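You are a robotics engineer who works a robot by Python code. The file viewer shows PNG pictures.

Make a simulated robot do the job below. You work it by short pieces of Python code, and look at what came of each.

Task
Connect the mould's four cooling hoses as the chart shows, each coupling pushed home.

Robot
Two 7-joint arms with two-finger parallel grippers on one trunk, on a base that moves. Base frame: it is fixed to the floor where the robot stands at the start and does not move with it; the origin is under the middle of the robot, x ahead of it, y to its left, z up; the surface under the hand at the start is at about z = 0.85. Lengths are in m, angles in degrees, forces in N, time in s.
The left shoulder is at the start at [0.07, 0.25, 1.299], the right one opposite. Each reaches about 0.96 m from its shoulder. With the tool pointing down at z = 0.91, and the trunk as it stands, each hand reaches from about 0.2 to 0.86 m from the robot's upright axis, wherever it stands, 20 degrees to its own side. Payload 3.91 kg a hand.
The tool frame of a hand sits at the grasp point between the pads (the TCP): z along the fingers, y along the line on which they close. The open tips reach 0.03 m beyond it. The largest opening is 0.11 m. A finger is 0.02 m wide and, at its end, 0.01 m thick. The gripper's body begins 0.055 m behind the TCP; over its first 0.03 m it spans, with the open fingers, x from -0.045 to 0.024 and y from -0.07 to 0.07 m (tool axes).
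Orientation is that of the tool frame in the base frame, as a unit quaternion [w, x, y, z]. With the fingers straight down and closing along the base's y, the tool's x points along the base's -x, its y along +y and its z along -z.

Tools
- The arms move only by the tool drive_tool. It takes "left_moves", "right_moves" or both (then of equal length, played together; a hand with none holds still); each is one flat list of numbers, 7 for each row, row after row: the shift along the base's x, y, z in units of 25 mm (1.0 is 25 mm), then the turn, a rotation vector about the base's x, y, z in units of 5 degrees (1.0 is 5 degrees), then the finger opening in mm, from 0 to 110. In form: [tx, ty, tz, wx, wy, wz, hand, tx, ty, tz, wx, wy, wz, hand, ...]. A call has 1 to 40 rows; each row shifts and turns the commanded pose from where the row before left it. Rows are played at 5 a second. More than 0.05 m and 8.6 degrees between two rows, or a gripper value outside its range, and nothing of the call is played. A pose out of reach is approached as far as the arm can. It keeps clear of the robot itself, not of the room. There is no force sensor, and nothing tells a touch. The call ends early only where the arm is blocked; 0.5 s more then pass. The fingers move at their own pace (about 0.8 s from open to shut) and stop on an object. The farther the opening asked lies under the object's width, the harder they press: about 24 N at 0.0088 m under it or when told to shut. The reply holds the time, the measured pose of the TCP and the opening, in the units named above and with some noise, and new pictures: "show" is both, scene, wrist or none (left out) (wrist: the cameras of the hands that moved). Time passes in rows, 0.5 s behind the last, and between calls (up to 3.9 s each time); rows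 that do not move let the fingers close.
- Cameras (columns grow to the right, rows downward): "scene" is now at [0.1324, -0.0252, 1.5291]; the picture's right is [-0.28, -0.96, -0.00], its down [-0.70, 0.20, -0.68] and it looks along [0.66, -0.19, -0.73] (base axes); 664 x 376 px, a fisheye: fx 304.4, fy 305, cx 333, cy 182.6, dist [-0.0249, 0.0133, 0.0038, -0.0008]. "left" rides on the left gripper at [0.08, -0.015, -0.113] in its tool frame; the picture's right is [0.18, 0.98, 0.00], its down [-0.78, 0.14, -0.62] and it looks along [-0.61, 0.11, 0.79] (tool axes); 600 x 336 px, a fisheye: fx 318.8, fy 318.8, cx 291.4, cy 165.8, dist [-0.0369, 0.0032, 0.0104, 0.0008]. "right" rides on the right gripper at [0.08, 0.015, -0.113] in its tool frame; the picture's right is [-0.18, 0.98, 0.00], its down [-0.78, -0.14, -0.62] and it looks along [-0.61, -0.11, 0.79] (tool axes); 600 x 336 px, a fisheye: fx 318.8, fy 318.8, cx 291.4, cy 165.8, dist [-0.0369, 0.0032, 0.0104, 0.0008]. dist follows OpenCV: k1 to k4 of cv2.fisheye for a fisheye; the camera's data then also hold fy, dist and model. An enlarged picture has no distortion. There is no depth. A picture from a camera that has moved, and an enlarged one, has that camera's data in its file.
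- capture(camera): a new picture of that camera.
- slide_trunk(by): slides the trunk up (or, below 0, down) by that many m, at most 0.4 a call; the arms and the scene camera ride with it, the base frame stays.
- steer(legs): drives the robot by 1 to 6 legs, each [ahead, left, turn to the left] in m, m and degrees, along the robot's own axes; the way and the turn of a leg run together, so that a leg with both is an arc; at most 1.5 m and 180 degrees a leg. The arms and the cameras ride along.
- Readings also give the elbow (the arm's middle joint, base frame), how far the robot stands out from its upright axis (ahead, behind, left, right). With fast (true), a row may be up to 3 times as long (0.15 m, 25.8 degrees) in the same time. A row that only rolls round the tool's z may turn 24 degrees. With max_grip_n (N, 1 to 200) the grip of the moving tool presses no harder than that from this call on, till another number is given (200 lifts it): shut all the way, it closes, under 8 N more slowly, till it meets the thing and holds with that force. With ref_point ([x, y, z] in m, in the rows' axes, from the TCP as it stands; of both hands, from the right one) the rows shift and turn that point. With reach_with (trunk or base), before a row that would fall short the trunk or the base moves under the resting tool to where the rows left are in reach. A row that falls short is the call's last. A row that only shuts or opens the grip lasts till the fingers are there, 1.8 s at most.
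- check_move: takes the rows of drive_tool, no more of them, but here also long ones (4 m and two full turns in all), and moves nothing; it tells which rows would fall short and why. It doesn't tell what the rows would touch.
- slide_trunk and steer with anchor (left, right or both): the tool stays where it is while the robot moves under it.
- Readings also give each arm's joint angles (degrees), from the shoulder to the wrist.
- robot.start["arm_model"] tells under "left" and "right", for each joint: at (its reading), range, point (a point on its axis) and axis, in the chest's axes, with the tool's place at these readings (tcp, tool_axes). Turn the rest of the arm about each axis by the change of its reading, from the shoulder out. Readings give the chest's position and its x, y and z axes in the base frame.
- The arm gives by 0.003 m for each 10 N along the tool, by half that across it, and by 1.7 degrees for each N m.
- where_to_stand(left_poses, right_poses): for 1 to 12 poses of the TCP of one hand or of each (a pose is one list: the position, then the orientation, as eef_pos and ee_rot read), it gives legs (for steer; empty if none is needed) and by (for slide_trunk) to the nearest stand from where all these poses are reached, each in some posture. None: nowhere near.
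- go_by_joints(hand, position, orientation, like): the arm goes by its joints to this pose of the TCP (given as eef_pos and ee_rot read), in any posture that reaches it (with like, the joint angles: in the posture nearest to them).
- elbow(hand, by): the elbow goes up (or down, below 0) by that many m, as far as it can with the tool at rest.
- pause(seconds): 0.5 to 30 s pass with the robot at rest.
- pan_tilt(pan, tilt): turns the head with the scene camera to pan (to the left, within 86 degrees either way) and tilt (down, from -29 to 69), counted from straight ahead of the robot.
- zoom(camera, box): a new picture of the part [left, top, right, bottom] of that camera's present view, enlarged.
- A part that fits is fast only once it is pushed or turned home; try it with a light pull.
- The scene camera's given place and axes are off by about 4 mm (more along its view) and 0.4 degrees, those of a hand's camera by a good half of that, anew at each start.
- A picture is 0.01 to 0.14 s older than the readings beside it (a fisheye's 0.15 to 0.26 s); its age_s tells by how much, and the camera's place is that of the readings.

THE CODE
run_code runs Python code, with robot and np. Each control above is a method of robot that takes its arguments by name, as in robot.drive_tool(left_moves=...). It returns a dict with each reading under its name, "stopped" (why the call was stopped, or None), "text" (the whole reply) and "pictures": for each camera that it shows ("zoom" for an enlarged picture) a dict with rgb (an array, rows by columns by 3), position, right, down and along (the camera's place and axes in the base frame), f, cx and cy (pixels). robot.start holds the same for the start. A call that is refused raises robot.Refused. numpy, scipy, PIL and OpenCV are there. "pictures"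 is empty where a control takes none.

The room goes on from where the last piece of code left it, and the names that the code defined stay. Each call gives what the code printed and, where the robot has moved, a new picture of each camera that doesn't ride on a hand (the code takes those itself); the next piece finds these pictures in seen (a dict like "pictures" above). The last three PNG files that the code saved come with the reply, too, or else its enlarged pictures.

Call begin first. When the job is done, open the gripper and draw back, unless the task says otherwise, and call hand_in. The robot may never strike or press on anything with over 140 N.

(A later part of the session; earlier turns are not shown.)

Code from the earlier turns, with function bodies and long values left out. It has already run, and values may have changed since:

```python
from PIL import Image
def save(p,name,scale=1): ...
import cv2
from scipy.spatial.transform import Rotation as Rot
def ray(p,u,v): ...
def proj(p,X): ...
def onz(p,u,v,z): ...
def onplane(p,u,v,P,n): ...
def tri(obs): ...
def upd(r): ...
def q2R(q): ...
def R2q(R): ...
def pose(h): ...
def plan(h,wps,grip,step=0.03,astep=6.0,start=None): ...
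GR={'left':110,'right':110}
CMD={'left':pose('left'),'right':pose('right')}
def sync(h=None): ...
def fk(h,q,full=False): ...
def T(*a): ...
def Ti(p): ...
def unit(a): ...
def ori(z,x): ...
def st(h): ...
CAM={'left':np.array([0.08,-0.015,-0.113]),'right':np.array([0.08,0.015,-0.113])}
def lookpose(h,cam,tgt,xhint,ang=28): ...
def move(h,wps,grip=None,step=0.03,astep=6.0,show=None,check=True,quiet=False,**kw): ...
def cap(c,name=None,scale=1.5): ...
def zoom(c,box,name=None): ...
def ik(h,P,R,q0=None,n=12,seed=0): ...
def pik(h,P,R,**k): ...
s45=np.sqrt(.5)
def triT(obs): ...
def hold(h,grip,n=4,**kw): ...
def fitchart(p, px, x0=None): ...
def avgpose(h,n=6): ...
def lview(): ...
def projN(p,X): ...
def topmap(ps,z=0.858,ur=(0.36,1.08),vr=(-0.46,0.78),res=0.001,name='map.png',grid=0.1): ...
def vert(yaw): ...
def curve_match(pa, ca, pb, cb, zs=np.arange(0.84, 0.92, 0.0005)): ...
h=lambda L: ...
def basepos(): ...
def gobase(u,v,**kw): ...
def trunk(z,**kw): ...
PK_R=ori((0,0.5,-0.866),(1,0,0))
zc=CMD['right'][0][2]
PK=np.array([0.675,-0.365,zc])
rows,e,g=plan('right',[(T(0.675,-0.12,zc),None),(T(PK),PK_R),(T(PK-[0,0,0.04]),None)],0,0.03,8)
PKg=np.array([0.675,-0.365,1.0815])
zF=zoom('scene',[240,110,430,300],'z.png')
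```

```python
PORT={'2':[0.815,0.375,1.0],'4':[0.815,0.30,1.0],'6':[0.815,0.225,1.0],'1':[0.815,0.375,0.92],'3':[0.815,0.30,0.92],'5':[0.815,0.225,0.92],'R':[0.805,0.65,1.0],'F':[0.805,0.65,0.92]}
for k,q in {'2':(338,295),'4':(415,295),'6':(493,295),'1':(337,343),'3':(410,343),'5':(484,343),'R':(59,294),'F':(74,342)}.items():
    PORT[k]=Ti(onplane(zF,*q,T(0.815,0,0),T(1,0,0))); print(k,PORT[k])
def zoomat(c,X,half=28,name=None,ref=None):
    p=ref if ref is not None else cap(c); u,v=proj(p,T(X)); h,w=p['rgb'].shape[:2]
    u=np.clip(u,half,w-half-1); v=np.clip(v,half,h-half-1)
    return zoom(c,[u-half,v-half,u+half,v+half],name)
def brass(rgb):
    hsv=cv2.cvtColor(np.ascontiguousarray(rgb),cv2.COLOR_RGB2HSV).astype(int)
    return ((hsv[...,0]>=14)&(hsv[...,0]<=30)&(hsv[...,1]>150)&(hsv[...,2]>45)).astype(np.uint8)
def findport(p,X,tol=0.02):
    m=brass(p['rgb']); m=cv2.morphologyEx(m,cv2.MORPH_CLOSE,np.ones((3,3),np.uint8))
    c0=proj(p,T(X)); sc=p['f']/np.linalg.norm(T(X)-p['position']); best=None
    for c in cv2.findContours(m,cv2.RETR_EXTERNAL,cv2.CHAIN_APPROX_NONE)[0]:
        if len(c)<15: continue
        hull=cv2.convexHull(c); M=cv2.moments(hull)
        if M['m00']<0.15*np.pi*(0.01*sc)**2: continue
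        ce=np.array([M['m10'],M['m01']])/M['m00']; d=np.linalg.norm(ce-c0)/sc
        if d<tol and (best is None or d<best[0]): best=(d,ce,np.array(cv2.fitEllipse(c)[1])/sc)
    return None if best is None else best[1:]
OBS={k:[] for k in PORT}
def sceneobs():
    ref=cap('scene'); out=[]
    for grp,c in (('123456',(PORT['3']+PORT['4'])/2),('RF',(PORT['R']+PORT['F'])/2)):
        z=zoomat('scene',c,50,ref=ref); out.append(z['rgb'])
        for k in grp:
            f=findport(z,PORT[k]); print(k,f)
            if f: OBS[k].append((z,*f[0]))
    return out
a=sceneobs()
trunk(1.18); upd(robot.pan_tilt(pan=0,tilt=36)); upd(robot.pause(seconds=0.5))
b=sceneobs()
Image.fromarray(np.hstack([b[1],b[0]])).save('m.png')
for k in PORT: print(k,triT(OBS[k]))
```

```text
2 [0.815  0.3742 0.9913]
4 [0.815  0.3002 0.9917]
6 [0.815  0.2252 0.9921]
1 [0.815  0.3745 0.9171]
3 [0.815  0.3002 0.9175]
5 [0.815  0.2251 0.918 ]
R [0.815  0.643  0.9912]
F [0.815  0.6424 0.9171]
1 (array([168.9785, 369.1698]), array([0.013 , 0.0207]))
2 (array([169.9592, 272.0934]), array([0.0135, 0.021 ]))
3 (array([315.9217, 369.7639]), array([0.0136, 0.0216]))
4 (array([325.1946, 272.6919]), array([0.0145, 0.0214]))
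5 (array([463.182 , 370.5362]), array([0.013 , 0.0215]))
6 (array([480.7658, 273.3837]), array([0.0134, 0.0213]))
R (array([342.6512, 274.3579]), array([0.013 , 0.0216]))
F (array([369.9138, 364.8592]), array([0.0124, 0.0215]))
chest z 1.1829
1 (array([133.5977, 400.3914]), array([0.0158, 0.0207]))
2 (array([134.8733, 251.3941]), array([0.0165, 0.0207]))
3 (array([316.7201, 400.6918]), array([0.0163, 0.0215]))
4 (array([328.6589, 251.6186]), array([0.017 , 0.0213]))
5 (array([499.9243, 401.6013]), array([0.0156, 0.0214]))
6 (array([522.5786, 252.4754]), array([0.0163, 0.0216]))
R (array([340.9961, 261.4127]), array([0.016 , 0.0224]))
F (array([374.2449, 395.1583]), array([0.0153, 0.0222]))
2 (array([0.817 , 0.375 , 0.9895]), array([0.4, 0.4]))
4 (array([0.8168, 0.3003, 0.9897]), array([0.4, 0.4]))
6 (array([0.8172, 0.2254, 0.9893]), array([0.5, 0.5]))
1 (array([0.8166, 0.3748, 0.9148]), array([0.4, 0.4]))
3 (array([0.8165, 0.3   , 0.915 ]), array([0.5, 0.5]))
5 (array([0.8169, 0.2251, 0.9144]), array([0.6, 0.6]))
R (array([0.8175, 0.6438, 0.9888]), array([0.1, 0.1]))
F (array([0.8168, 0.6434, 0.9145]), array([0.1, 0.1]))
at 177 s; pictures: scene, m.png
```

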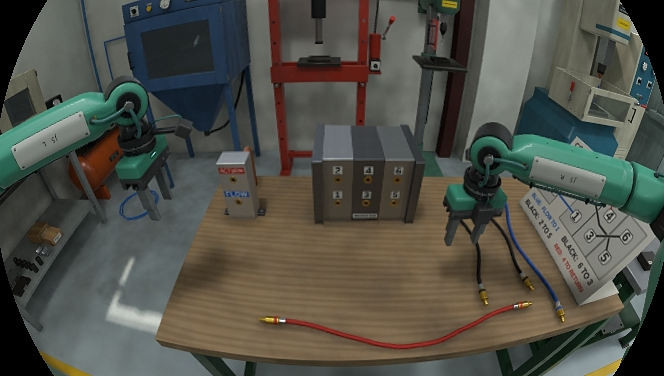

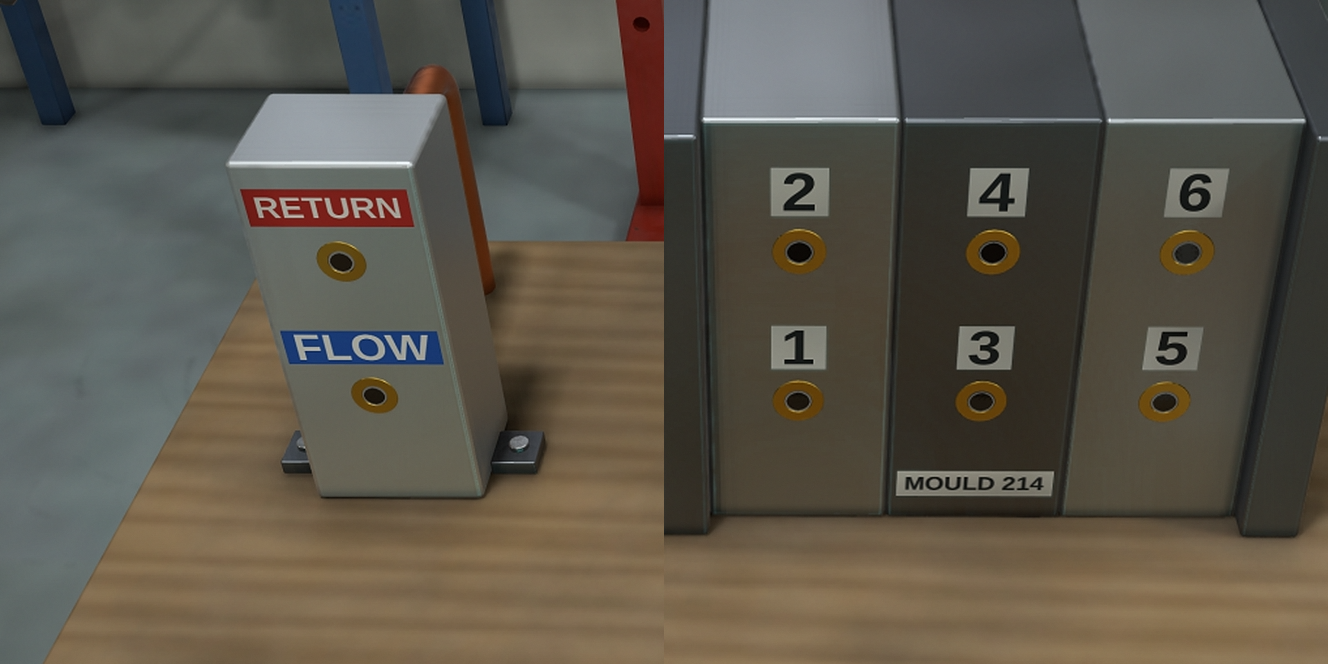

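```python
PORT={k:np.array([0.817,v,z]) for k,(v,z) in {'2':(0.375,0.9895),'4':(0.30,0.9895),'6':(0.225,0.9895),'1':(0.375,0.9148),'3':(0.30,0.9148),'5':(0.225,0.9148),'R':(0.6435,0.9892),'F':(0.6435,0.9146)}.items()}
def tilt(yaw,th=45,roll=0):
    a=np.array([np.cos(np.radians(yaw)),np.sin(np.radians(yaw)),0]); up=np.array([0,0,1.]); t=np.radians(th)
    up=Rot.from_rotvec(a*np.radians(roll)).apply(up)
    return ori(a*np.sin(t)-up*np.cos(t),a*np.cos(t)+up*np.sin(t))
def move2(wl,wr,step=0.03,astep=6.0,**kw):
    rl,el,gl=plan('left',wl,GR['left'],step,astep); rr,er,gr=plan('right',wr,GR['right'],step,astep)
    n=max(len(rl),len(rr)); rl+=[[0]*6+[gl]]*(n-len(rl)); rr+=[[0]*6+[gr]]*(n-len(rr))
    a=dict(left_moves=[float(x) for x in sum(rl,[])],right_moves=[float(x) for x in sum(rr,[])])
    c=robot.check_move(**a)['text']
    if 'every row is in reach' not in c: print('CHECK',c); return None
    r=upd(robot.drive_tool(**a,**kw)); CMD['left']=el; CMD['right']=er; GR['left']=gl; GR['right']=gr
    if r.get('stopped'): sync()
    st('left'); st('right'); return r
trunk(1.28)
move('right',[(T(0.52,0.05,1.27),vert(0))],step=0.035)
move('left',[(T(0.68,0.62,1.2),vert(-20)),(T(0.72,0.60,1.16),tilt(0))],grip=40,step=0.035,astep=8)
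upd(robot.pause(seconds=0.5)); l1=cap('left','l.png',2)
```

```text
chest z 1.276
right T [0.521  0.0504 1.2688] z [-0.0024  0.0016 -1.    ] x [ 1.      0.0003 -0.0024] w 0.0502 j [119.8, 67.0, -94.7, 117.9, -68.7, 104.4, 53.4] elb [ 0.2891 -0.2265  1.3602] t 180.9
  err mm [ 0.9681  0.4025 -1.2   ] deg [0.09   0.1347 0.0149]
left T [0.7228 0.5994 1.1586] z [ 0.7065  0.0005 -0.7077] x [ 0.7077 -0.0019  0.7065] w 0.0404 j [119.1, 43.4, -123.7, 113.9, -123.6, 56.4, 84.3] elb [0.3981 0.8976 1.4127] t 185.3
  err mm [ 2.8249 -0.557  -1.4   ] deg [ 0.0953  0.0489 -0.0561]
at 186 s; pictures: scene, l.png
```

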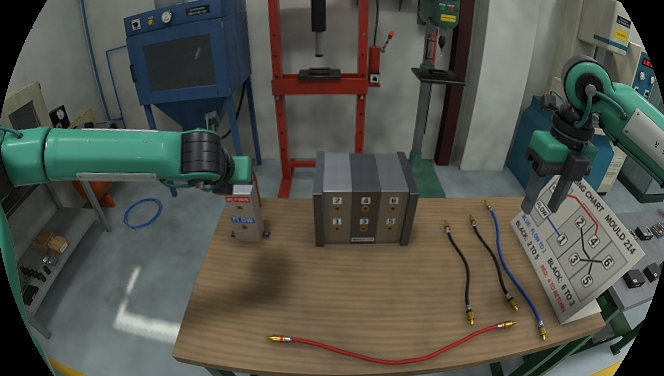

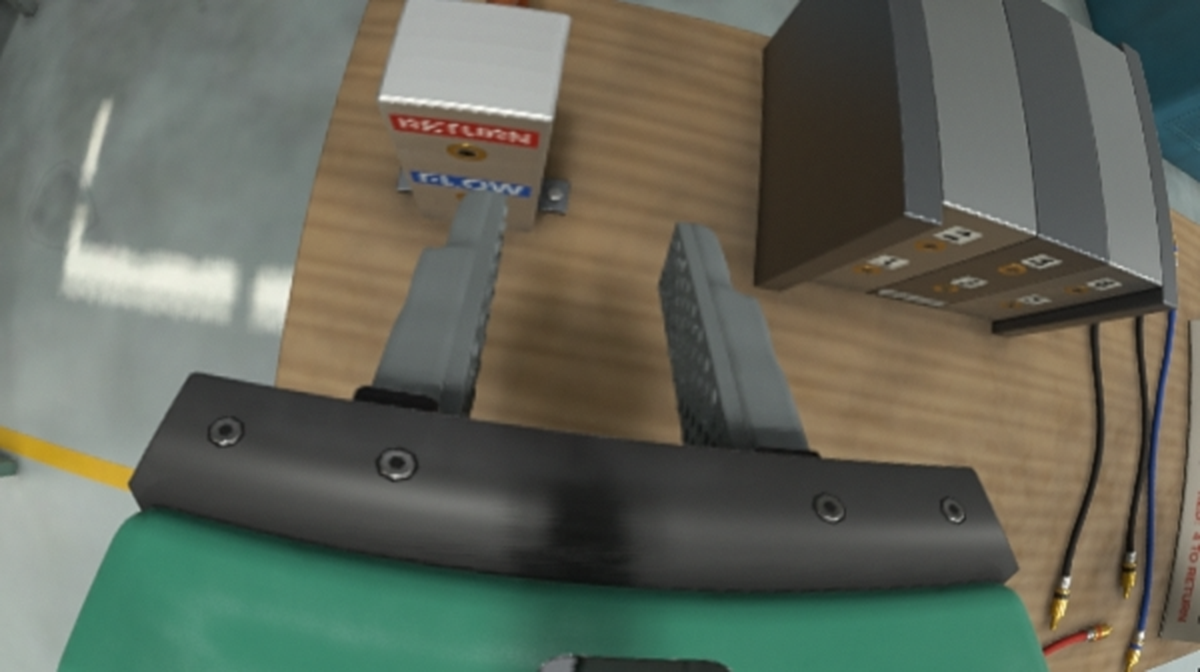

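```python
r=upd(robot.pan_tilt(pan=-70,tilt=40)); save(r['pictures']['scene'],'s1.png',1.5)
r=upd(robot.pan_tilt(pan=70,tilt=40)); save(r['pictures']['scene'],'s2.png',1.5)
r=upd(robot.pan_tilt(pan=0,tilt=42))
```

```text
at 192 s; pictures: scene, s1.png, s2.png
```

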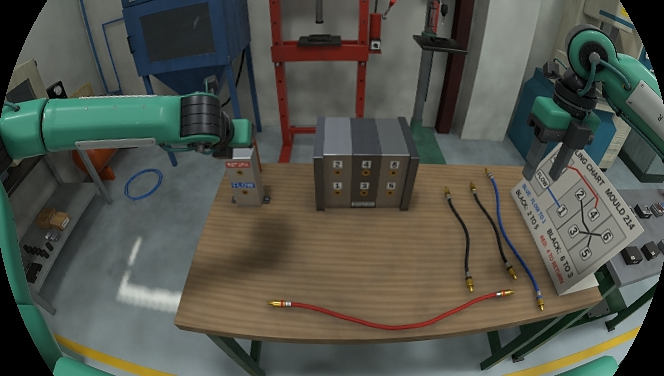

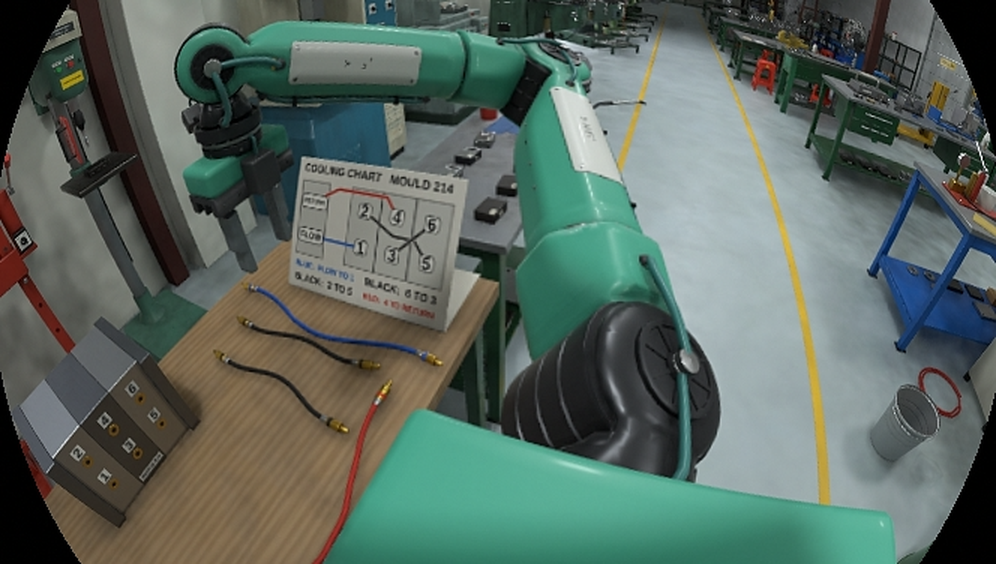

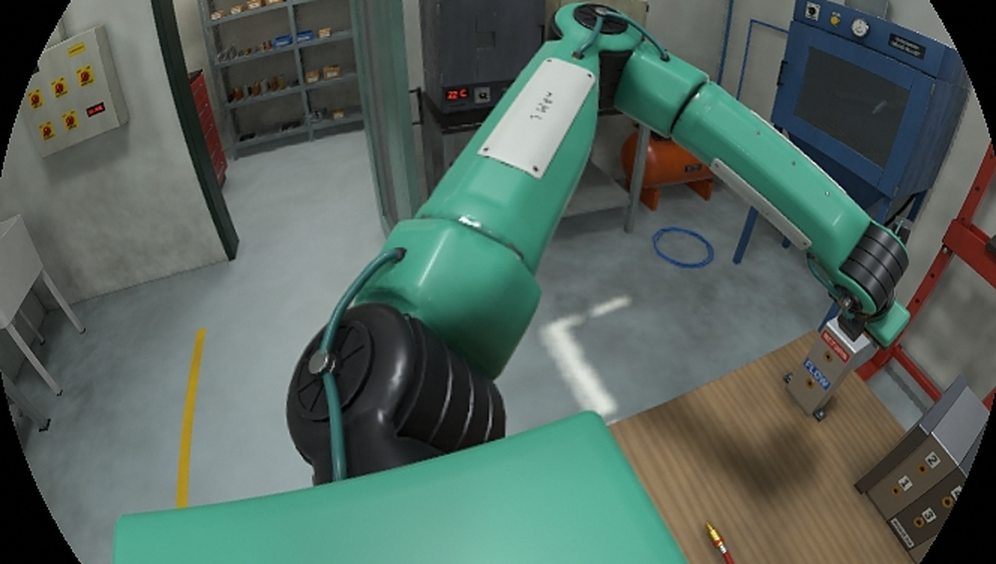

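```python
gobase(0.085,-0.28)
st('left');st('right')
OFF=np.array([0.049,-0.0198])
def grasp_pose(tip,yaw,th=45,af=0.049,zt=None):
    a=np.array([np.cos(np.radians(yaw)),np.sin(np.radians(yaw)),0])
    p=np.array(tip,float)-a*af; p[2]=0.8795 if zt is None else zt
    return p,tilt(yaw,th)
gp,gR=grasp_pose((1.006,-0.178,0),3)
trunk(1.22)
move('left',[(T(gp+[-0.02,0.02,0.14]),gR),(T(gp+[0,0,0.06]),gR)],step=0.03)
upd(robot.pause(seconds=0.5)); l1=cap('left','l.png',2)
```

```text
base (array([ 0.0825, -0.2751]), -0.1999999999999993) [0.689, 0.29, 0.595, 0.685]
left T [ 0.7439 -0.0651  1.1574] z [ 0.7071 -0.0063 -0.7071] x [ 0.7071 -0.008   0.7071] w 0.0404 j [119.0, 43.4, -123.6, 113.9, -123.7, 56.4, 84.2] elb [0.4232 0.2382 1.4131] t 196.3
right T [ 0.5357 -0.6129  1.2696] z [-0.0039 -0.0008 -1.    ] x [ 0.9999 -0.0119 -0.0039] w 0.0502 j [119.8, 67.0, -94.7, 118.0, -68.7, 104.5, 53.5] elb [ 0.3029 -0.884   1.3627] t 196.3
chest z 1.2185
left T [ 0.957  -0.1809  0.9384] z [ 0.7063  0.0361 -0.707 ] x [0.7061 0.036  0.7072] w 0.0404 j [91.4, 9.9, -121.1, 55.9, -119.1, 41.2, 75.4] elb [0.5514 0.0262 1.2244] t 200.9
  err mm [-0.1126 -0.2918 -1.1   ] deg [ 0.0048 -0.006  -0.0756]
at 201 s; pictures: scene, l.png
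```

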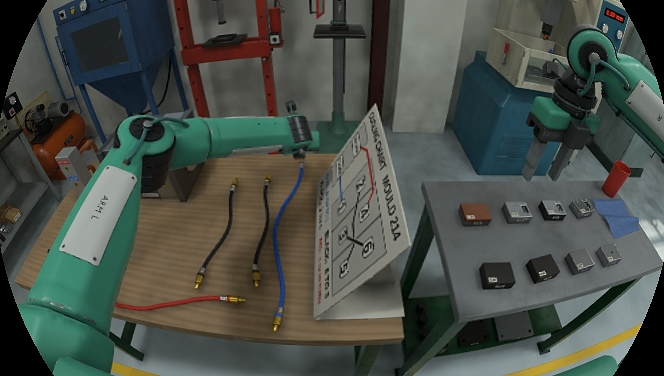

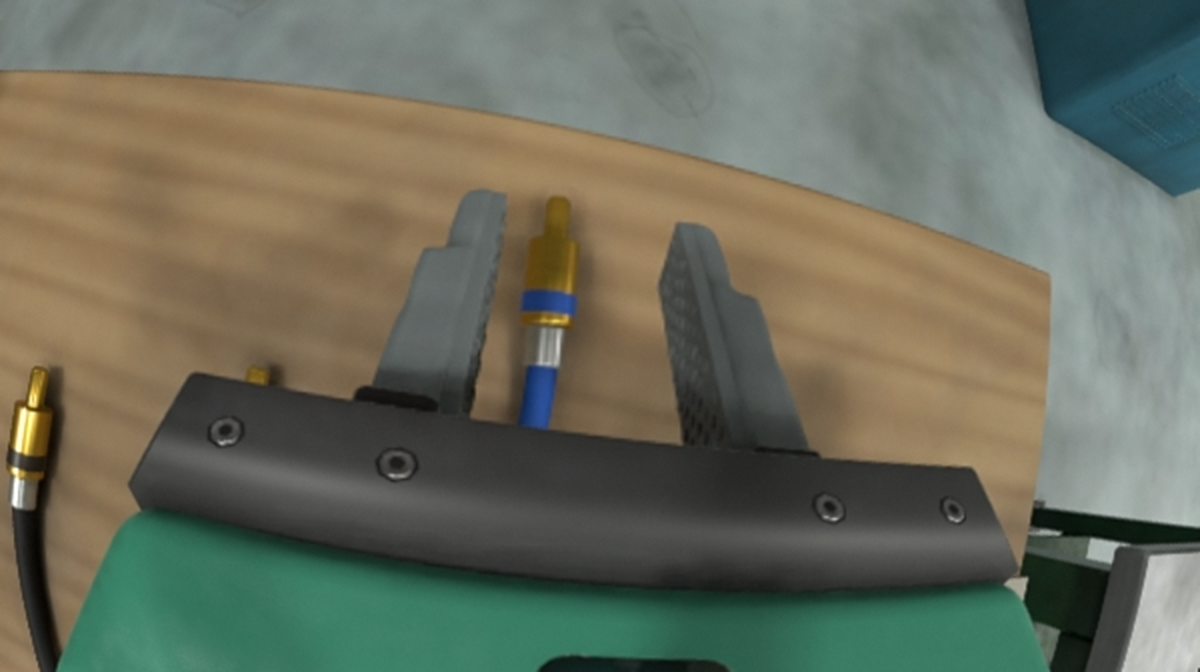

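```python
lz1=zoom('left',[225,85,325,185],'z1.png')
move('left',[(T(gp+[-0.02,0.0,0.025]),gR)],step=0.015)
upd(robot.pause(seconds=0.5))
l2=cap('left'); lz2=zoomat('left',(0.985,-0.178,0.86),55,'z2.png',ref=l2)
for uv in [(559,196),(553,240),(546,327),(542,367)]: print(Ti(onz(l1,uv[0]/2,uv[1]/2,0.8595)))
```

```text
left T [ 0.9391 -0.1819  0.9051] z [ 0.7078  0.0339 -0.7056] x [0.7048 0.0348 0.7086] w 0.0404 j [90.8, 10.1, -124.7, 59.3, -123.5, 40.1, 83.1] elb [0.5499 0.0275 1.2148] t 202.6
  err mm [ 2.016  -1.3082  0.6   ] deg [-0.0323 -0.123  -0.2157]
[ 1.0078 -0.1745  0.8595]
[ 0.9913 -0.1755  0.8595]
[ 0.9607 -0.1788  0.8595]
[ 0.947  -0.1799  0.8595]
at 203 s; pictures: scene, z1.png, z2.png
```

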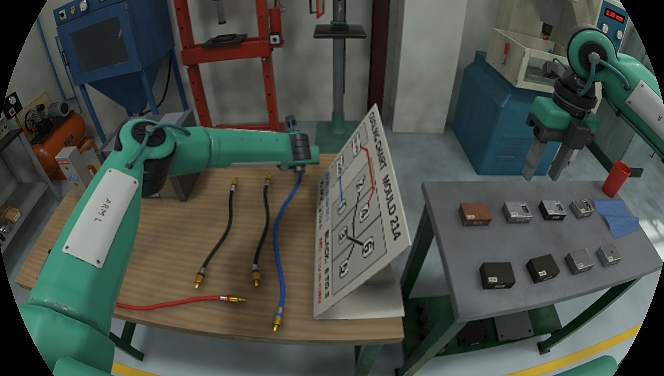

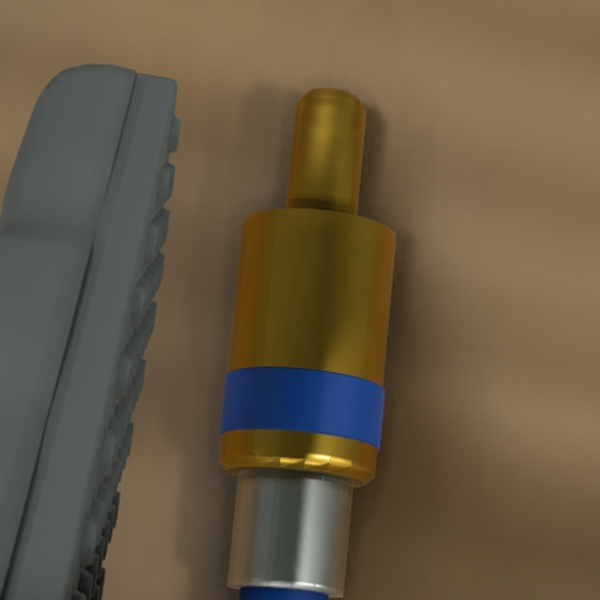

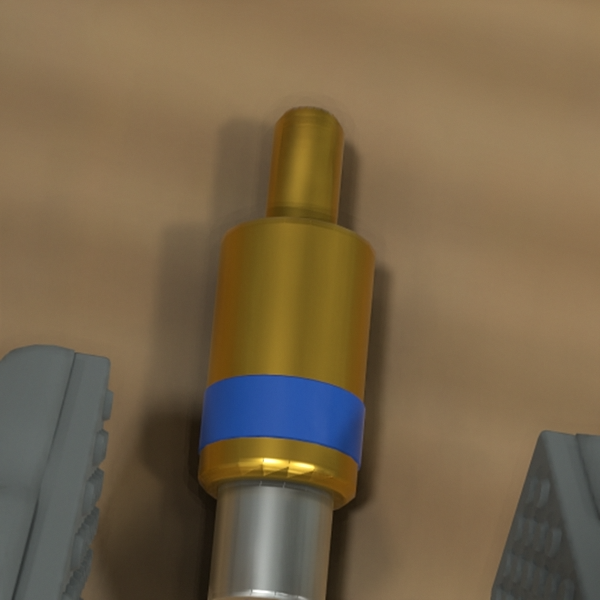

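```python
def width_at(p,a,b,z):
    A=onz(p,*a,z); o,d1=ray(p,*a); o,d2=ray(p,*b); M=(A+onz(p,*b,z))/2
    return Ti(M), 2*np.linalg.norm(M-o)*np.sin(np.arccos(d1@d2)/2)
for zz in (0.855,0.8595,0.864):
    print(zz,'band',width_at(lz1,(222,398),(383,413),zz),width_at(lz2,(202,428),(363,443),zz))
zz=0.8595
print('body',width_at(lz1,(237,290),(391,304),zz),width_at(lz2,(215,300),(371,315),zz))
print('nip',width_at(lz1,(291,160),(362,166),zz),width_at(lz2,(270,170),(342,177),zz))
print('ferr',width_at(lz1,(232,530),(348,541),zz))
print('tip',Ti(onz(lz1,331,90,zz)),Ti(onz(lz2,309,110,zz)),'front',Ti(onz(lz1,320,227,zz)),Ti(onz(lz2,299,245,zz)))
print('band front',Ti(onz(lz1,304,382,zz)),'band rear',Ti(onz(lz1,300,440,zz)),'rear',Ti(onz(lz1,296,478,zz)),'ferr end',Ti(onz(lz1,286,592,zz)))
```

```text
0.855 band (array([ 0.9696, -0.1786,  0.855 ]), np.float64(0.019534014685199958)) (array([ 0.9719, -0.1789,  0.855 ]), np.float64(0.01935390438903074))
0.8595 band (array([ 0.9689, -0.1784,  0.8595]), np.float64(0.019134999405656605)) (array([ 0.9705, -0.1786,  0.8595]), np.float64(0.018879802212924922))
0.864 band (array([ 0.9681, -0.1782,  0.864 ]), np.float64(0.01873598412611326)) (array([ 0.9691, -0.1783,  0.864 ]), np.float64(0.018405700036819107))
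body (array([ 0.982 , -0.1774,  0.8595]), np.float64(0.018439970720462336)) (array([ 0.986 , -0.1771,  0.8595]), np.float64(0.018491878429701996))
nip (array([ 0.9985, -0.1758,  0.8595]), np.float64(0.008582169815352038)) (array([ 1.0027, -0.1756,  0.8595]), np.float64(0.008639522289401616))
ferr (array([ 0.9534, -0.1797,  0.8595]), np.float64(0.013673603526397422))
tip [ 1.0076 -0.1747  0.8595] [ 1.0107 -0.1745  0.8595] front [ 0.9906 -0.1765  0.8595] [ 0.9938 -0.1763  0.8595]
band front [ 0.9717 -0.178   0.8595] band rear [ 0.9647 -0.1788  0.8595] rear [ 0.9602 -0.1792  0.8595] ferr end [ 0.9468 -0.1805  0.8595]
at 203 s; pictures: none, as the robot has not moved
```

```python
p,R=pose('left'); print(R.inv().apply(l2['position']-p),R.inv().apply(l2['along']),R.inv().apply(l2['right']))
CAMR={}
def camrel(h,pic):
    p,R=pose(h); return [R.inv().apply(pic['position']-p)]+[R.inv().apply(pic[k]) for k in('right','down','along')]
def fixcam(pic,h):
    p,R=pose(h); P,Q=CMD[h]; D=Q*R.inv(); o=dict(pic)
    o['position']=P+D.apply(pic['position']-p)
    for k in('right','down','along'): o[k]=D.apply(pic[k])
    return o
lz2f=fixcam(lz2,'left')
tip=Ti(onz(lz2f,309,110,zz)); rear=Ti(onz(lz2f,277,492,zz)); print(tip,rear); d=tip-rear; yw=np.degrees(np.arctan2(d[1],d[0])); print(yw)
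gp,gR=grasp_pose(tip,yw,af=0.050); print(gp)
move('left',[(T(gp+[0,0,0.015]),gR),(T(gp),gR)],step=0.008)
upd(robot.pause(seconds=0.5))
l2=cap('left'); print(camrel('left',l2)); lz3=zoomat('left',tip-[0.02,0,0],60,'z1.png',ref=l2)
hold('left',0,5)
upd(robot.pause(seconds=0.5))
lz4=zoomat('left',tip-[0.02,0,0],60,'z2.png',ref=l2)
```

```text
[ 0.0806 -0.0117 -0.1123] [-0.6054  0.109   0.7885] [0.1772 0.9842 0.0002]
[ 1.0111 -0.1767  0.8595] [ 0.9636 -0.1814  0.8595]
5.668479617719657
[ 0.9614 -0.1816  0.8795]
left T [ 0.9613 -0.1798  0.8784] z [ 0.6994  0.0694 -0.7113] x [0.7082 0.0668 0.7029] w 0.0404 j [85.9, 5.7, -123.6, 47.5, -119.6, 38.7, 77.9] elb [ 0.5507 -0.0069  1.1793] t 204.6
  err mm [-0.0978  1.7837 -1.1   ] deg [ 0.102   0.3536 -0.1431]
[array([ 0.0804, -0.012 , -0.1131]), array([0.177 , 0.9842, 0.0004]), array([-0.7752,  0.1397, -0.616 ]), array([-0.6064,  0.1087,  0.7877])]
left T [ 0.9618 -0.1797  0.8784] z [ 0.6994  0.0694 -0.7113] x [0.7082 0.0668 0.7029] w 0.0167 j [85.8, 5.6, -123.6, 47.2, -119.5, 38.7, 77.7] elb [ 0.5507 -0.0069  1.1793] t 206.4
at 207 s; pictures: scene, z1.png, z2.png
```

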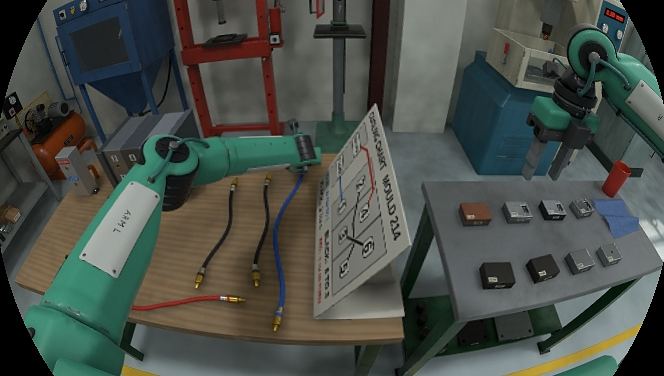

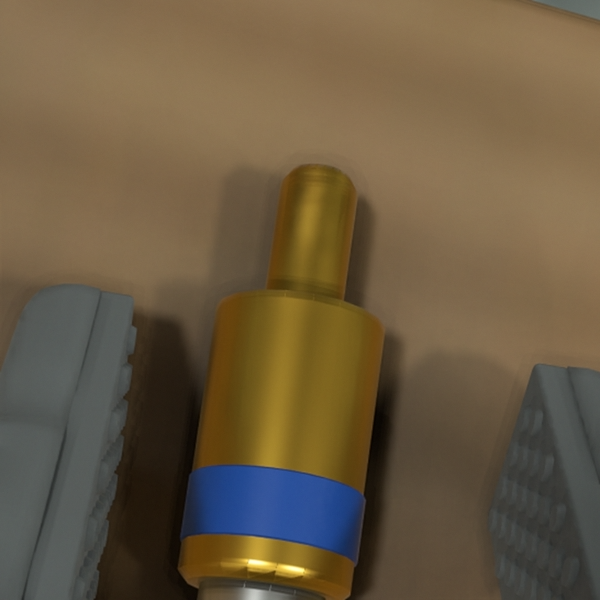

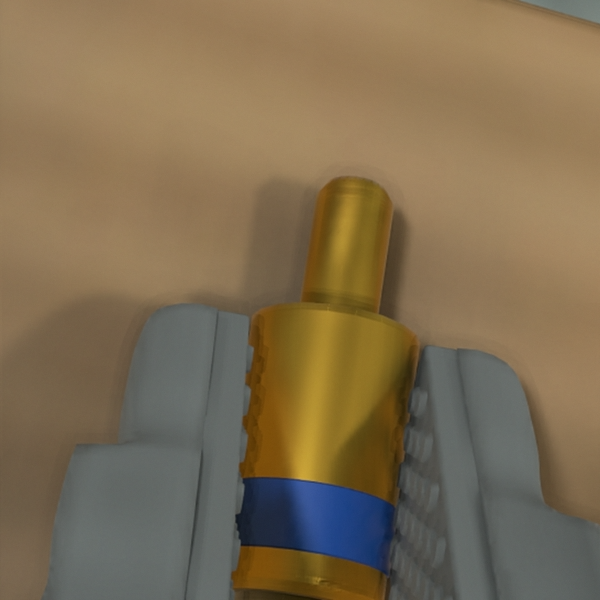

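```python
AX={'left':[unit([0.177,0.9842,0.0003]),unit([-0.7757,0.1397,-0.6155]),unit([-0.606,0.1088,0.788])]}
pr=cap('right'); print(camrel('right',pr)); AX['right']=camrel('right',pr)[1:]
def fixcam(pic,h,ps=None):
    P,Q=ps if ps is not None else CMD[h]; o=dict(pic)
    o['position']=P+Q.apply(CAM[h])
    for k,a in zip(('right','down','along'),AX[h]): o[k]=Q.apply(a)
    return o
def toolcam(pic,h): return fixcam(pic,h,(np.zeros(3),Rot.identity()))
tc=toolcam(lz4,'left'); up=np.array([s45,0,-s45]); fw=np.array([s45,0,s45])
for n,uv in dict(tip=(356,179),front=(334,327),band=(316,535)).items():
    X=onplane(tc,*uv,-0.0198*up,up); print(n,X,X@fw)
HB=[235,10,355,130]
h0=zoom('left',HB)
move('left',[(T(gp+[-0.01,0,0.03]),None),(T(0.88,-0.15,1.05),tilt(0))],step=0.015)
upd(robot.pause(seconds=1.0)); h1=zoom('left',HB)
Image.fromarray(np.hstack([h0['rgb'],h1['rgb']])).save('m.png')
```

```text
[array([ 0.079 ,  0.0147, -0.1138]), array([-0.1771,  0.9842,  0.0037]), array([-0.775 , -0.1372, -0.6169]), array([-0.6066, -0.112 ,  0.7871])]
tip [0.0194 0.0009 0.0474] 0.04719625690379032
front [0.0071 0.0005 0.0351] 0.029883395251084303
band [-0.0094  0.0015  0.0186] 0.006550069287305003
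left T [ 0.8806 -0.1527  1.0498] z [ 0.7034 -0.0001 -0.7108] x [ 0.7108 -0.0012  0.7034] w 0.0165 j [106.4, 22.7, -121.2, 83.0, -118.9, 48.8, 79.4] elb [0.5172 0.1083 1.3187] t 210.2
  err mm [ 0.5824 -2.7425 -0.2   ] deg [ 0.0454  0.2996 -0.0525]
at 211 s; pictures: scene, m.png
```

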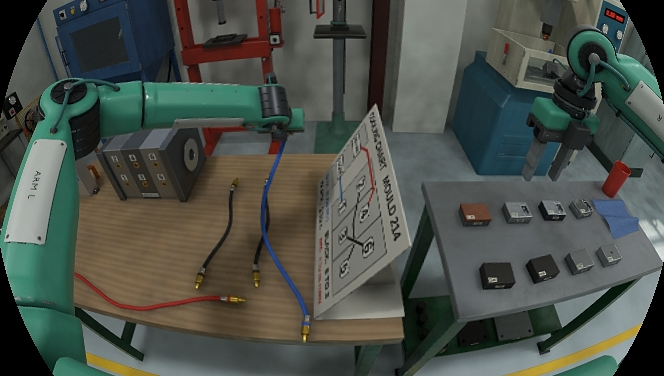

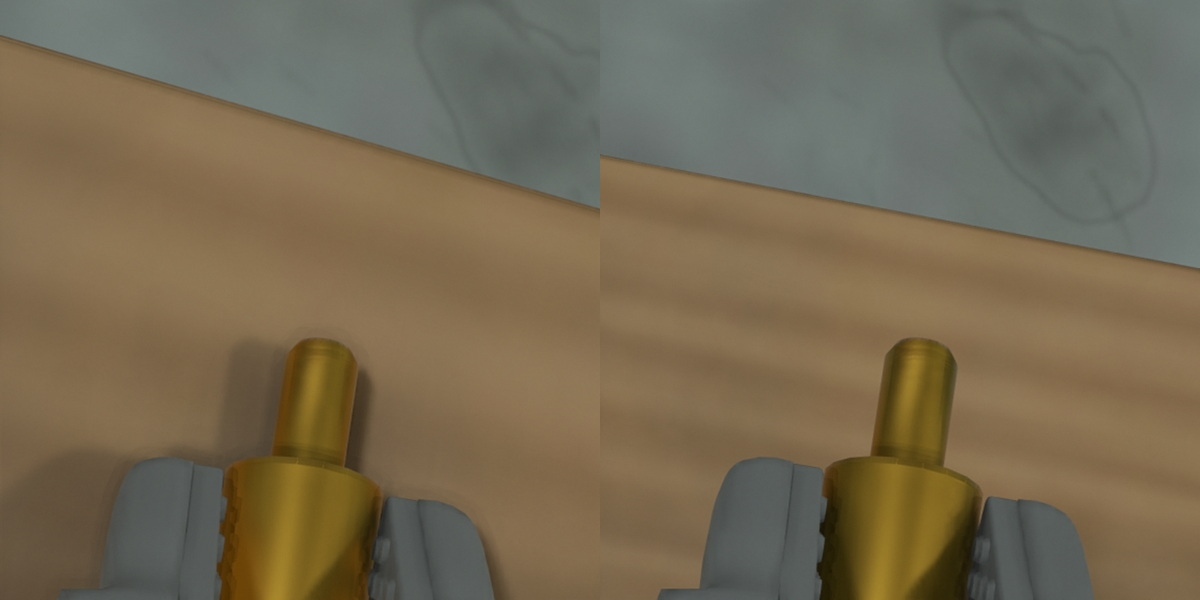

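```python
move('left',[(T(0.86,-0.13,1.2),None)],step=0.015)
trunk(1.40)
move('left',[(T(0.74,-0.10,1.42),None)],step=0.015)
upd(robot.pause(seconds=1.0)); h1=zoom('left',HB)
Image.fromarray(np.hstack([h0['rgb'],h1['rgb']])).save('m.png')
```

```text
left T [ 0.8609 -0.1303  1.2   ] z [ 0.7035  0.0007 -0.7107] x [0.7107 0.0006 0.7035] w 0.0165 j [119.2, 27.4, -117.0, 86.1, -104.2, 55.9, 66.8] elb [0.4762 0.1437 1.3904] t 214.1
  err mm [ 0.8832 -0.2705  0.    ] deg [0.0024 0.2911 0.0513]
chest z 1.3989
left T [ 0.7407 -0.1002  1.4214] z [ 0.7057 -0.0035 -0.7085] x [ 0.7085 -0.0002  0.7057] w 0.0165 j [130.1, 39.1, -116.4, 109.0, -104.5, 63.9, 74.5] elb [0.4087 0.2132 1.6035] t 220.5
  err mm [ 0.7151 -0.1652  1.4   ] deg [-0.1359 -0.1797 -0.2017]
at 222 s; pictures: scene, m.png
```

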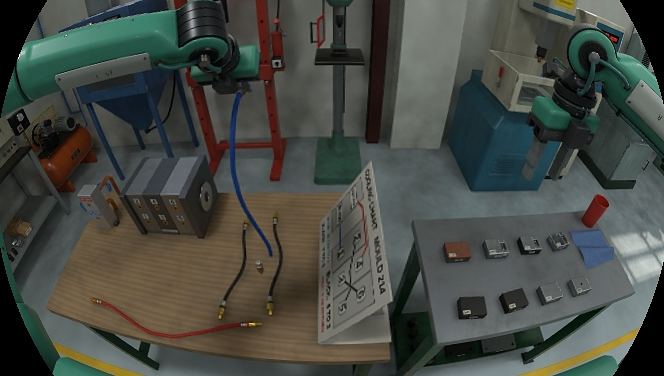

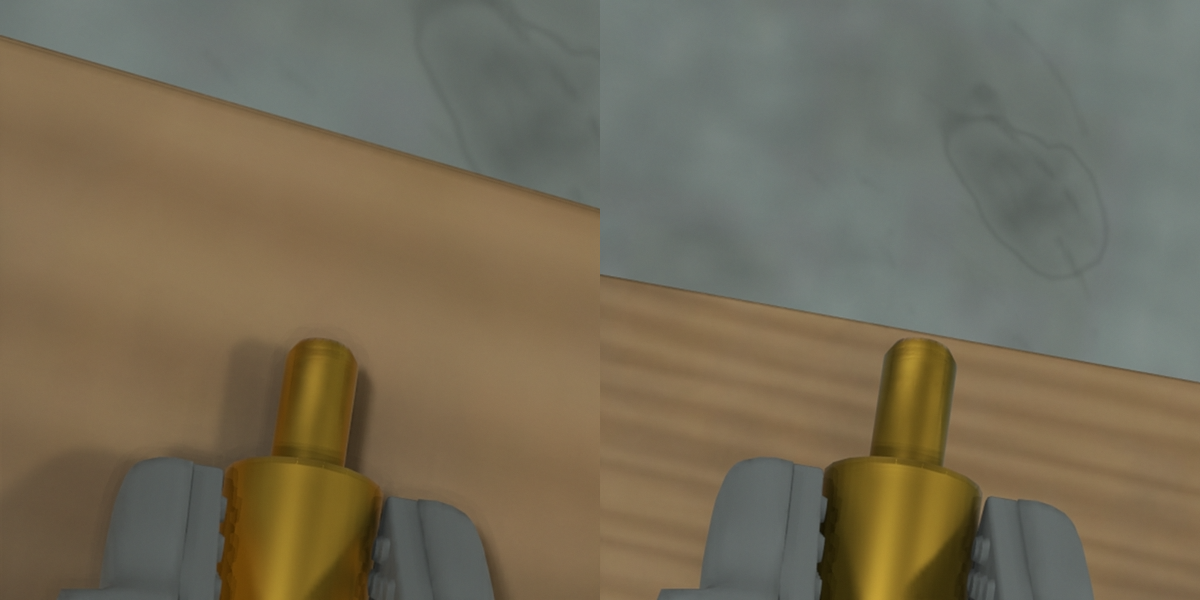

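```python
gobase(0.07,0.10)
upd(robot.pause(seconds=2.0)); st('left')
move('left',[(T(0.76,0.25,1.40),tilt(0)),(T(0.76,0.40,1.27),tilt(0))],step=0.015)
upd(robot.pause(seconds=0.5)); save(cap('scene'),'s1.png',1.5)
```

```text
base (array([0.0722, 0.1148]), -0.8000000000000007) [0.685, 0.29, 0.569, 0.685]
left T [0.7294 0.282  1.4215] z [ 0.7056 -0.0043 -0.7086] x [ 0.7086 -0.002   0.7056] w 0.0165 j [130.2, 39.1, -116.4, 109.1, -104.5, 63.9, 74.5] elb [0.3983 0.5993 1.6006] t 231.5
left T [0.7603 0.401  1.2698] z [ 0.7056 -0.0043 -0.7086] x [ 0.7086 -0.002   0.7056] w 0.0165 j [115.7, 52.7, -122.3, 109.1, -123.2, 51.8, 72.2] elb [0.3821 0.6684 1.4995] t 236.4
  err mm [ 0.3252  0.9872 -0.2   ] deg [-0.0901  0.12   -0.2545]
at 237 s; pictures: scene, s1.png
```

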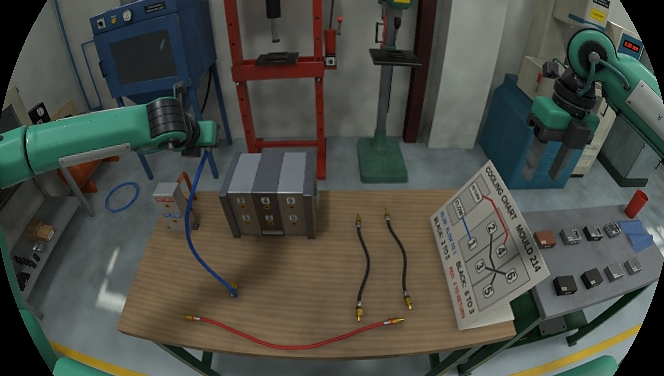

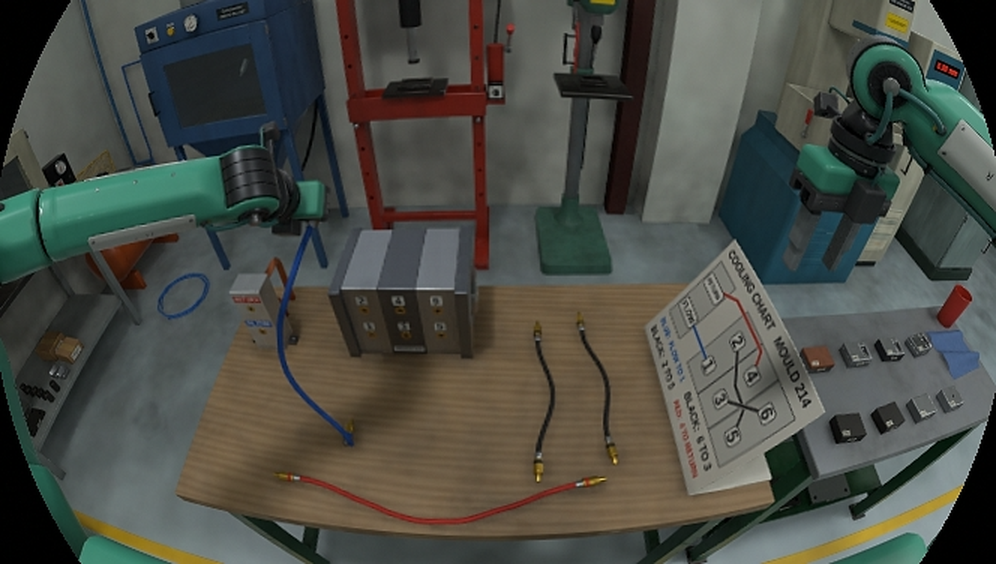

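```python
zoom('scene',[150,150,330,330],'z0.png')
gobase(0.07,0.33,anchor='left'); st('left')
def tcp_for(port,gap,off=(0.0472,-0.0198)): return PORT[port]-np.array([gap+off[0],0,off[1]])
move('left',[(T(0.73,0.55,1.12),tilt(0))],step=0.015)
upd(robot.pause(seconds=0.5)); zoom('scene',[190,120,410,340],'z1.png');
```

```text
base (array([0.0663, 0.3275]), 0.10000000000000142) [0.722, 0.29, 0.472, 0.687]
left T [0.7596 0.3968 1.2706] z [ 0.7098 -0.0008 -0.7044] x [ 0.7044 -0.0018  0.7098] w 0.0165 j [110.1, 24.1, -114.9, 102.1, -123.6, 63.5, 91.3] elb [0.4901 0.7257 1.5222] t 243.6
left T [0.7298 0.5503 1.1216] z [ 0.71   -0.0033 -0.7042] x [ 0.7042 -0.0028  0.71  ] w 0.0165 j [98.6, 42.7, -124.7, 109.5, -147.9, 53.2, 96.9] elb [0.4422 0.8402 1.4396] t 247.1
  err mm [-0.2242  0.2591  1.6   ] deg [-0.0195 -0.2345 -0.2495]
at 248 s; pictures: scene, z0.png, z1.png
```

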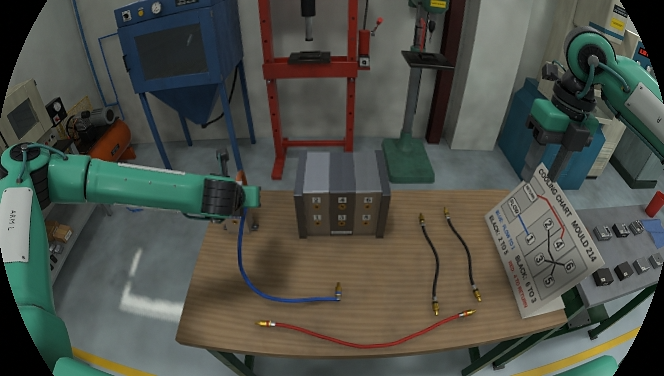

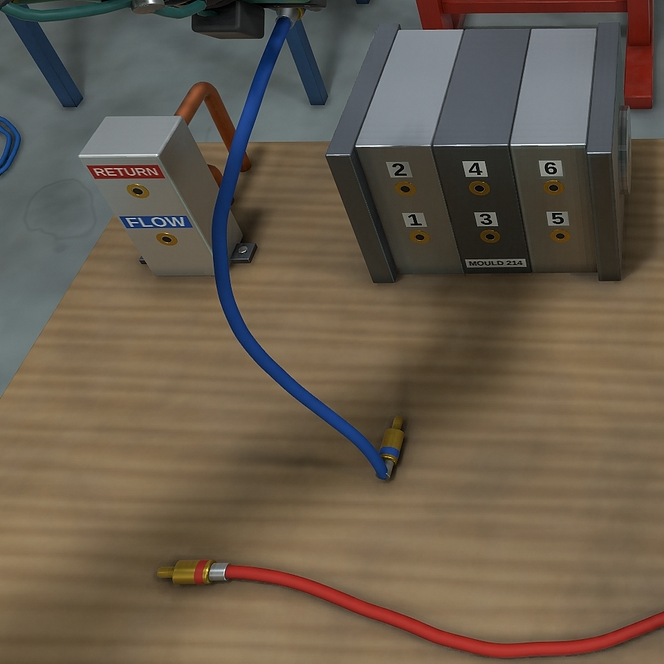

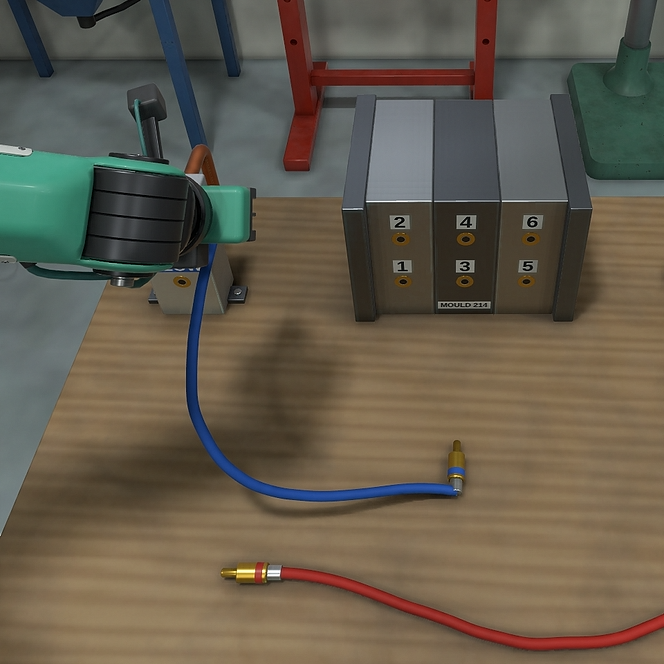

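```python
zoomat('scene',(0.58,0.31,0.86),25,'z0.png')
trunk(1.24,anchor='left'); st('left'); st('right')
move('left',[(T(tcp_for('F',0.04)+[0,-0.02,0.06]),tilt(0)),(T(tcp_for('F',0.025)),None)],step=0.015)
for xh in [(0,0.3,1),(1,0,0.5)]:
    P,R=lookpose('right',(0.66,0.36,1.06),PORT['F']-[0.01,0,0],xh,ang=20)
    print(Ti(P),Ti(R.apply([0,0,1])),Ti(R.apply([1,0,0]))); pik('right',P,R,n=5)
upd(robot.pause(seconds=0.5)); l1=cap('left','l.png',2)
```

```text
chest z 1.2388
left T [0.7304 0.5513 1.1216] z [ 0.71   -0.0033 -0.7042] x [ 0.7042 -0.0028  0.71  ] w 0.0165 j [117.4, 45.5, -121.7, 113.7, -124.4, 57.1, 82.3] elb [0.4012 0.8518 1.3636] t 251.2
right T [ 0.521  -0.0071  1.2306] z [-0.0043  0.0012 -1.    ] x [ 1.     -0.006  -0.0043] w 0.0502 j [119.7, 67.1, -94.8, 118.1, -68.8, 104.3, 53.5] elb [ 0.2889 -0.2833  1.3259] t 251.2
left T [0.7449 0.644  0.9344] z [ 0.7062  0.0021 -0.708 ] x [0.708  0.0021 0.7062] w 0.0165 j [94.6, 53.4, -121.2, 104.8, -147.2, 44.7, 85.0] elb [0.3888 0.8914 1.2427] t 254.6
  err mm [0.0642 0.4662 0.    ] deg [0.0007 0.0748 0.1722]
[0.6998 0.4584 0.9699] [ 0.4176  0.905  -0.0809] [-0.0775  0.1242  0.9892]
   [ 57.  21. -82.  88. -59.  -1. -68.] margin 44 elbow [ 0.46 -0.04  1.03]
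   [  34.   10.  -47.   88. -104.   26.  -50.] margin 33 elbow [0.37 0.02 0.91]
[0.6801 0.4821 0.9961] [ 0.6776  0.7059 -0.2063] [ 0.6368 -0.4228  0.6448]
   [ 52.  15. -75.  99.  -3. -36. -73.] margin 38 elbow [ 0.45 -0.01  1.  ]
   [  37.    9.  -57.   99.    8.  -37. -103.] margin 32 elbow [0.38 0.04 0.92]
   [  24.   -3.  -40.   99. -164.   40.   48.] margin 0 elbow [0.31 0.11 0.88]
at 255 s; pictures: scene, z0.png, l.png
```

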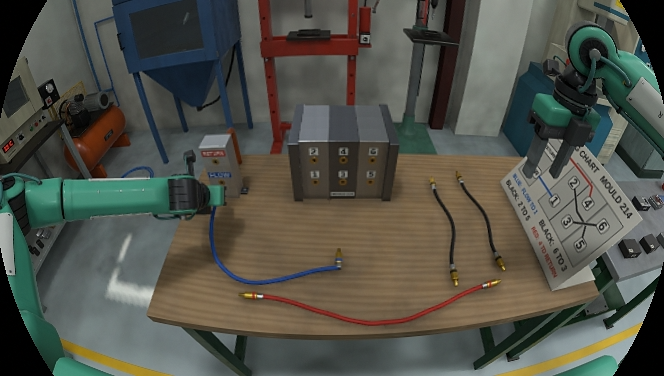

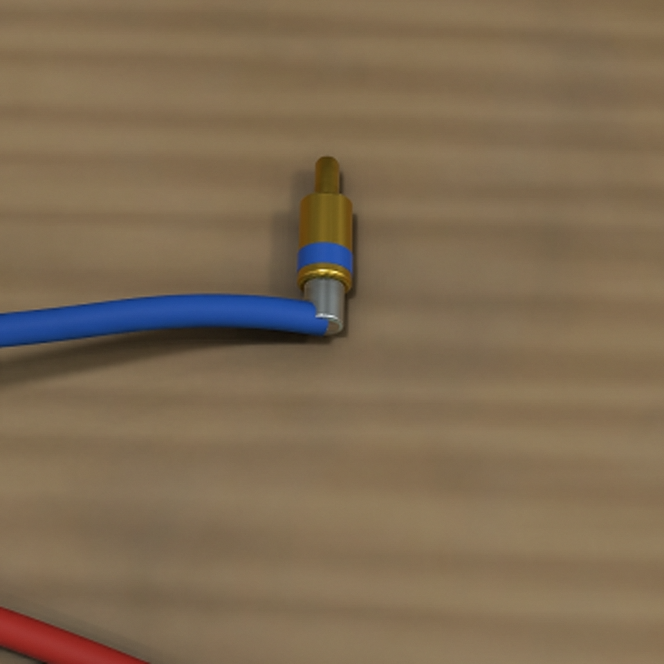

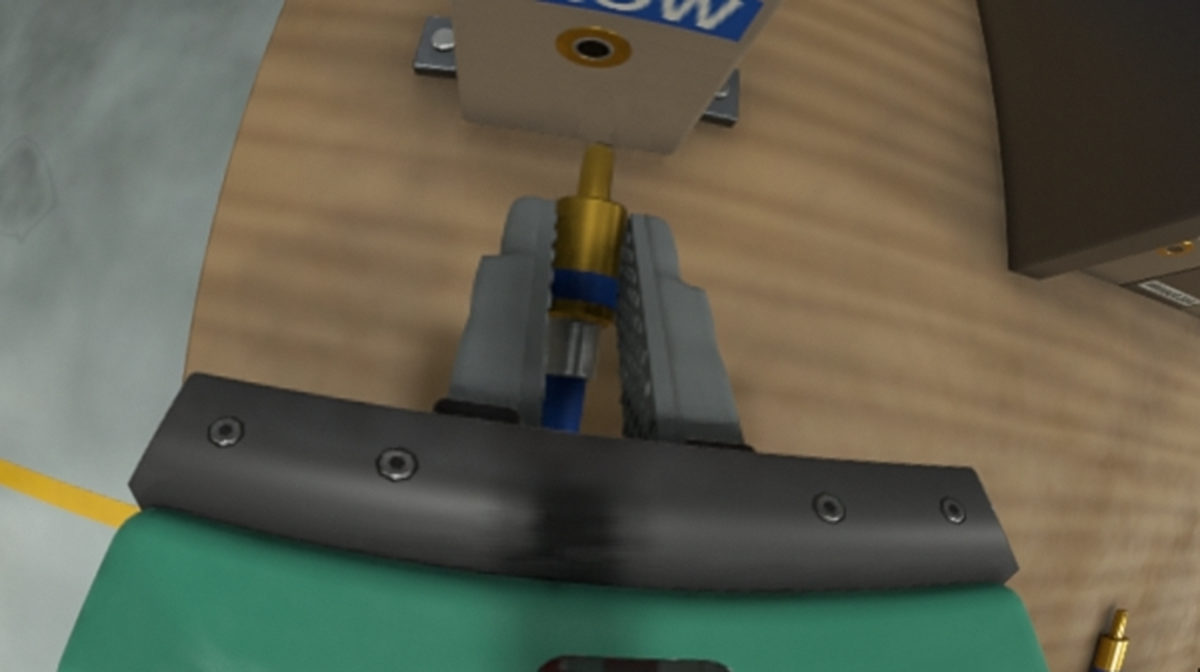

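```python
P,R=lookpose('right',(0.665,0.33,1.06),PORT['F']-[0.01,0,0],(0,0.3,1),ang=20); print(Ti(P))
move('right',[(T(0.62,0.2,1.15),tilt(60,60)),(P+[0,0,0.08],R),(P,R)],grip=110,step=0.035,astep=8)
upd(robot.pause(seconds=0.6)); r1=cap('right','r.png',2)
rz=zoomat('right',PORT['F']-[0.025,0,0],45,'z1.png',ref=r1)
lz=zoom('left',HB,'z2.png')
```

```text
[0.7001 0.4329 0.973 ]
right T [0.6995 0.4313 0.9717] z [ 0.3751  0.9254 -0.0541] x [-0.0823  0.0914  0.9924] w 0.1098 j [60.0, 24.8, -85.9, 89.5, -137.9, -6.1, 13.9] elb [ 0.4594 -0.0711  1.0475] t 260.6
  err mm [-0.5715 -1.595  -1.2688] deg [-0.071   0.0088 -0.0424]
at 261 s; pictures: scene, r.png, z1.png, z2.png
```

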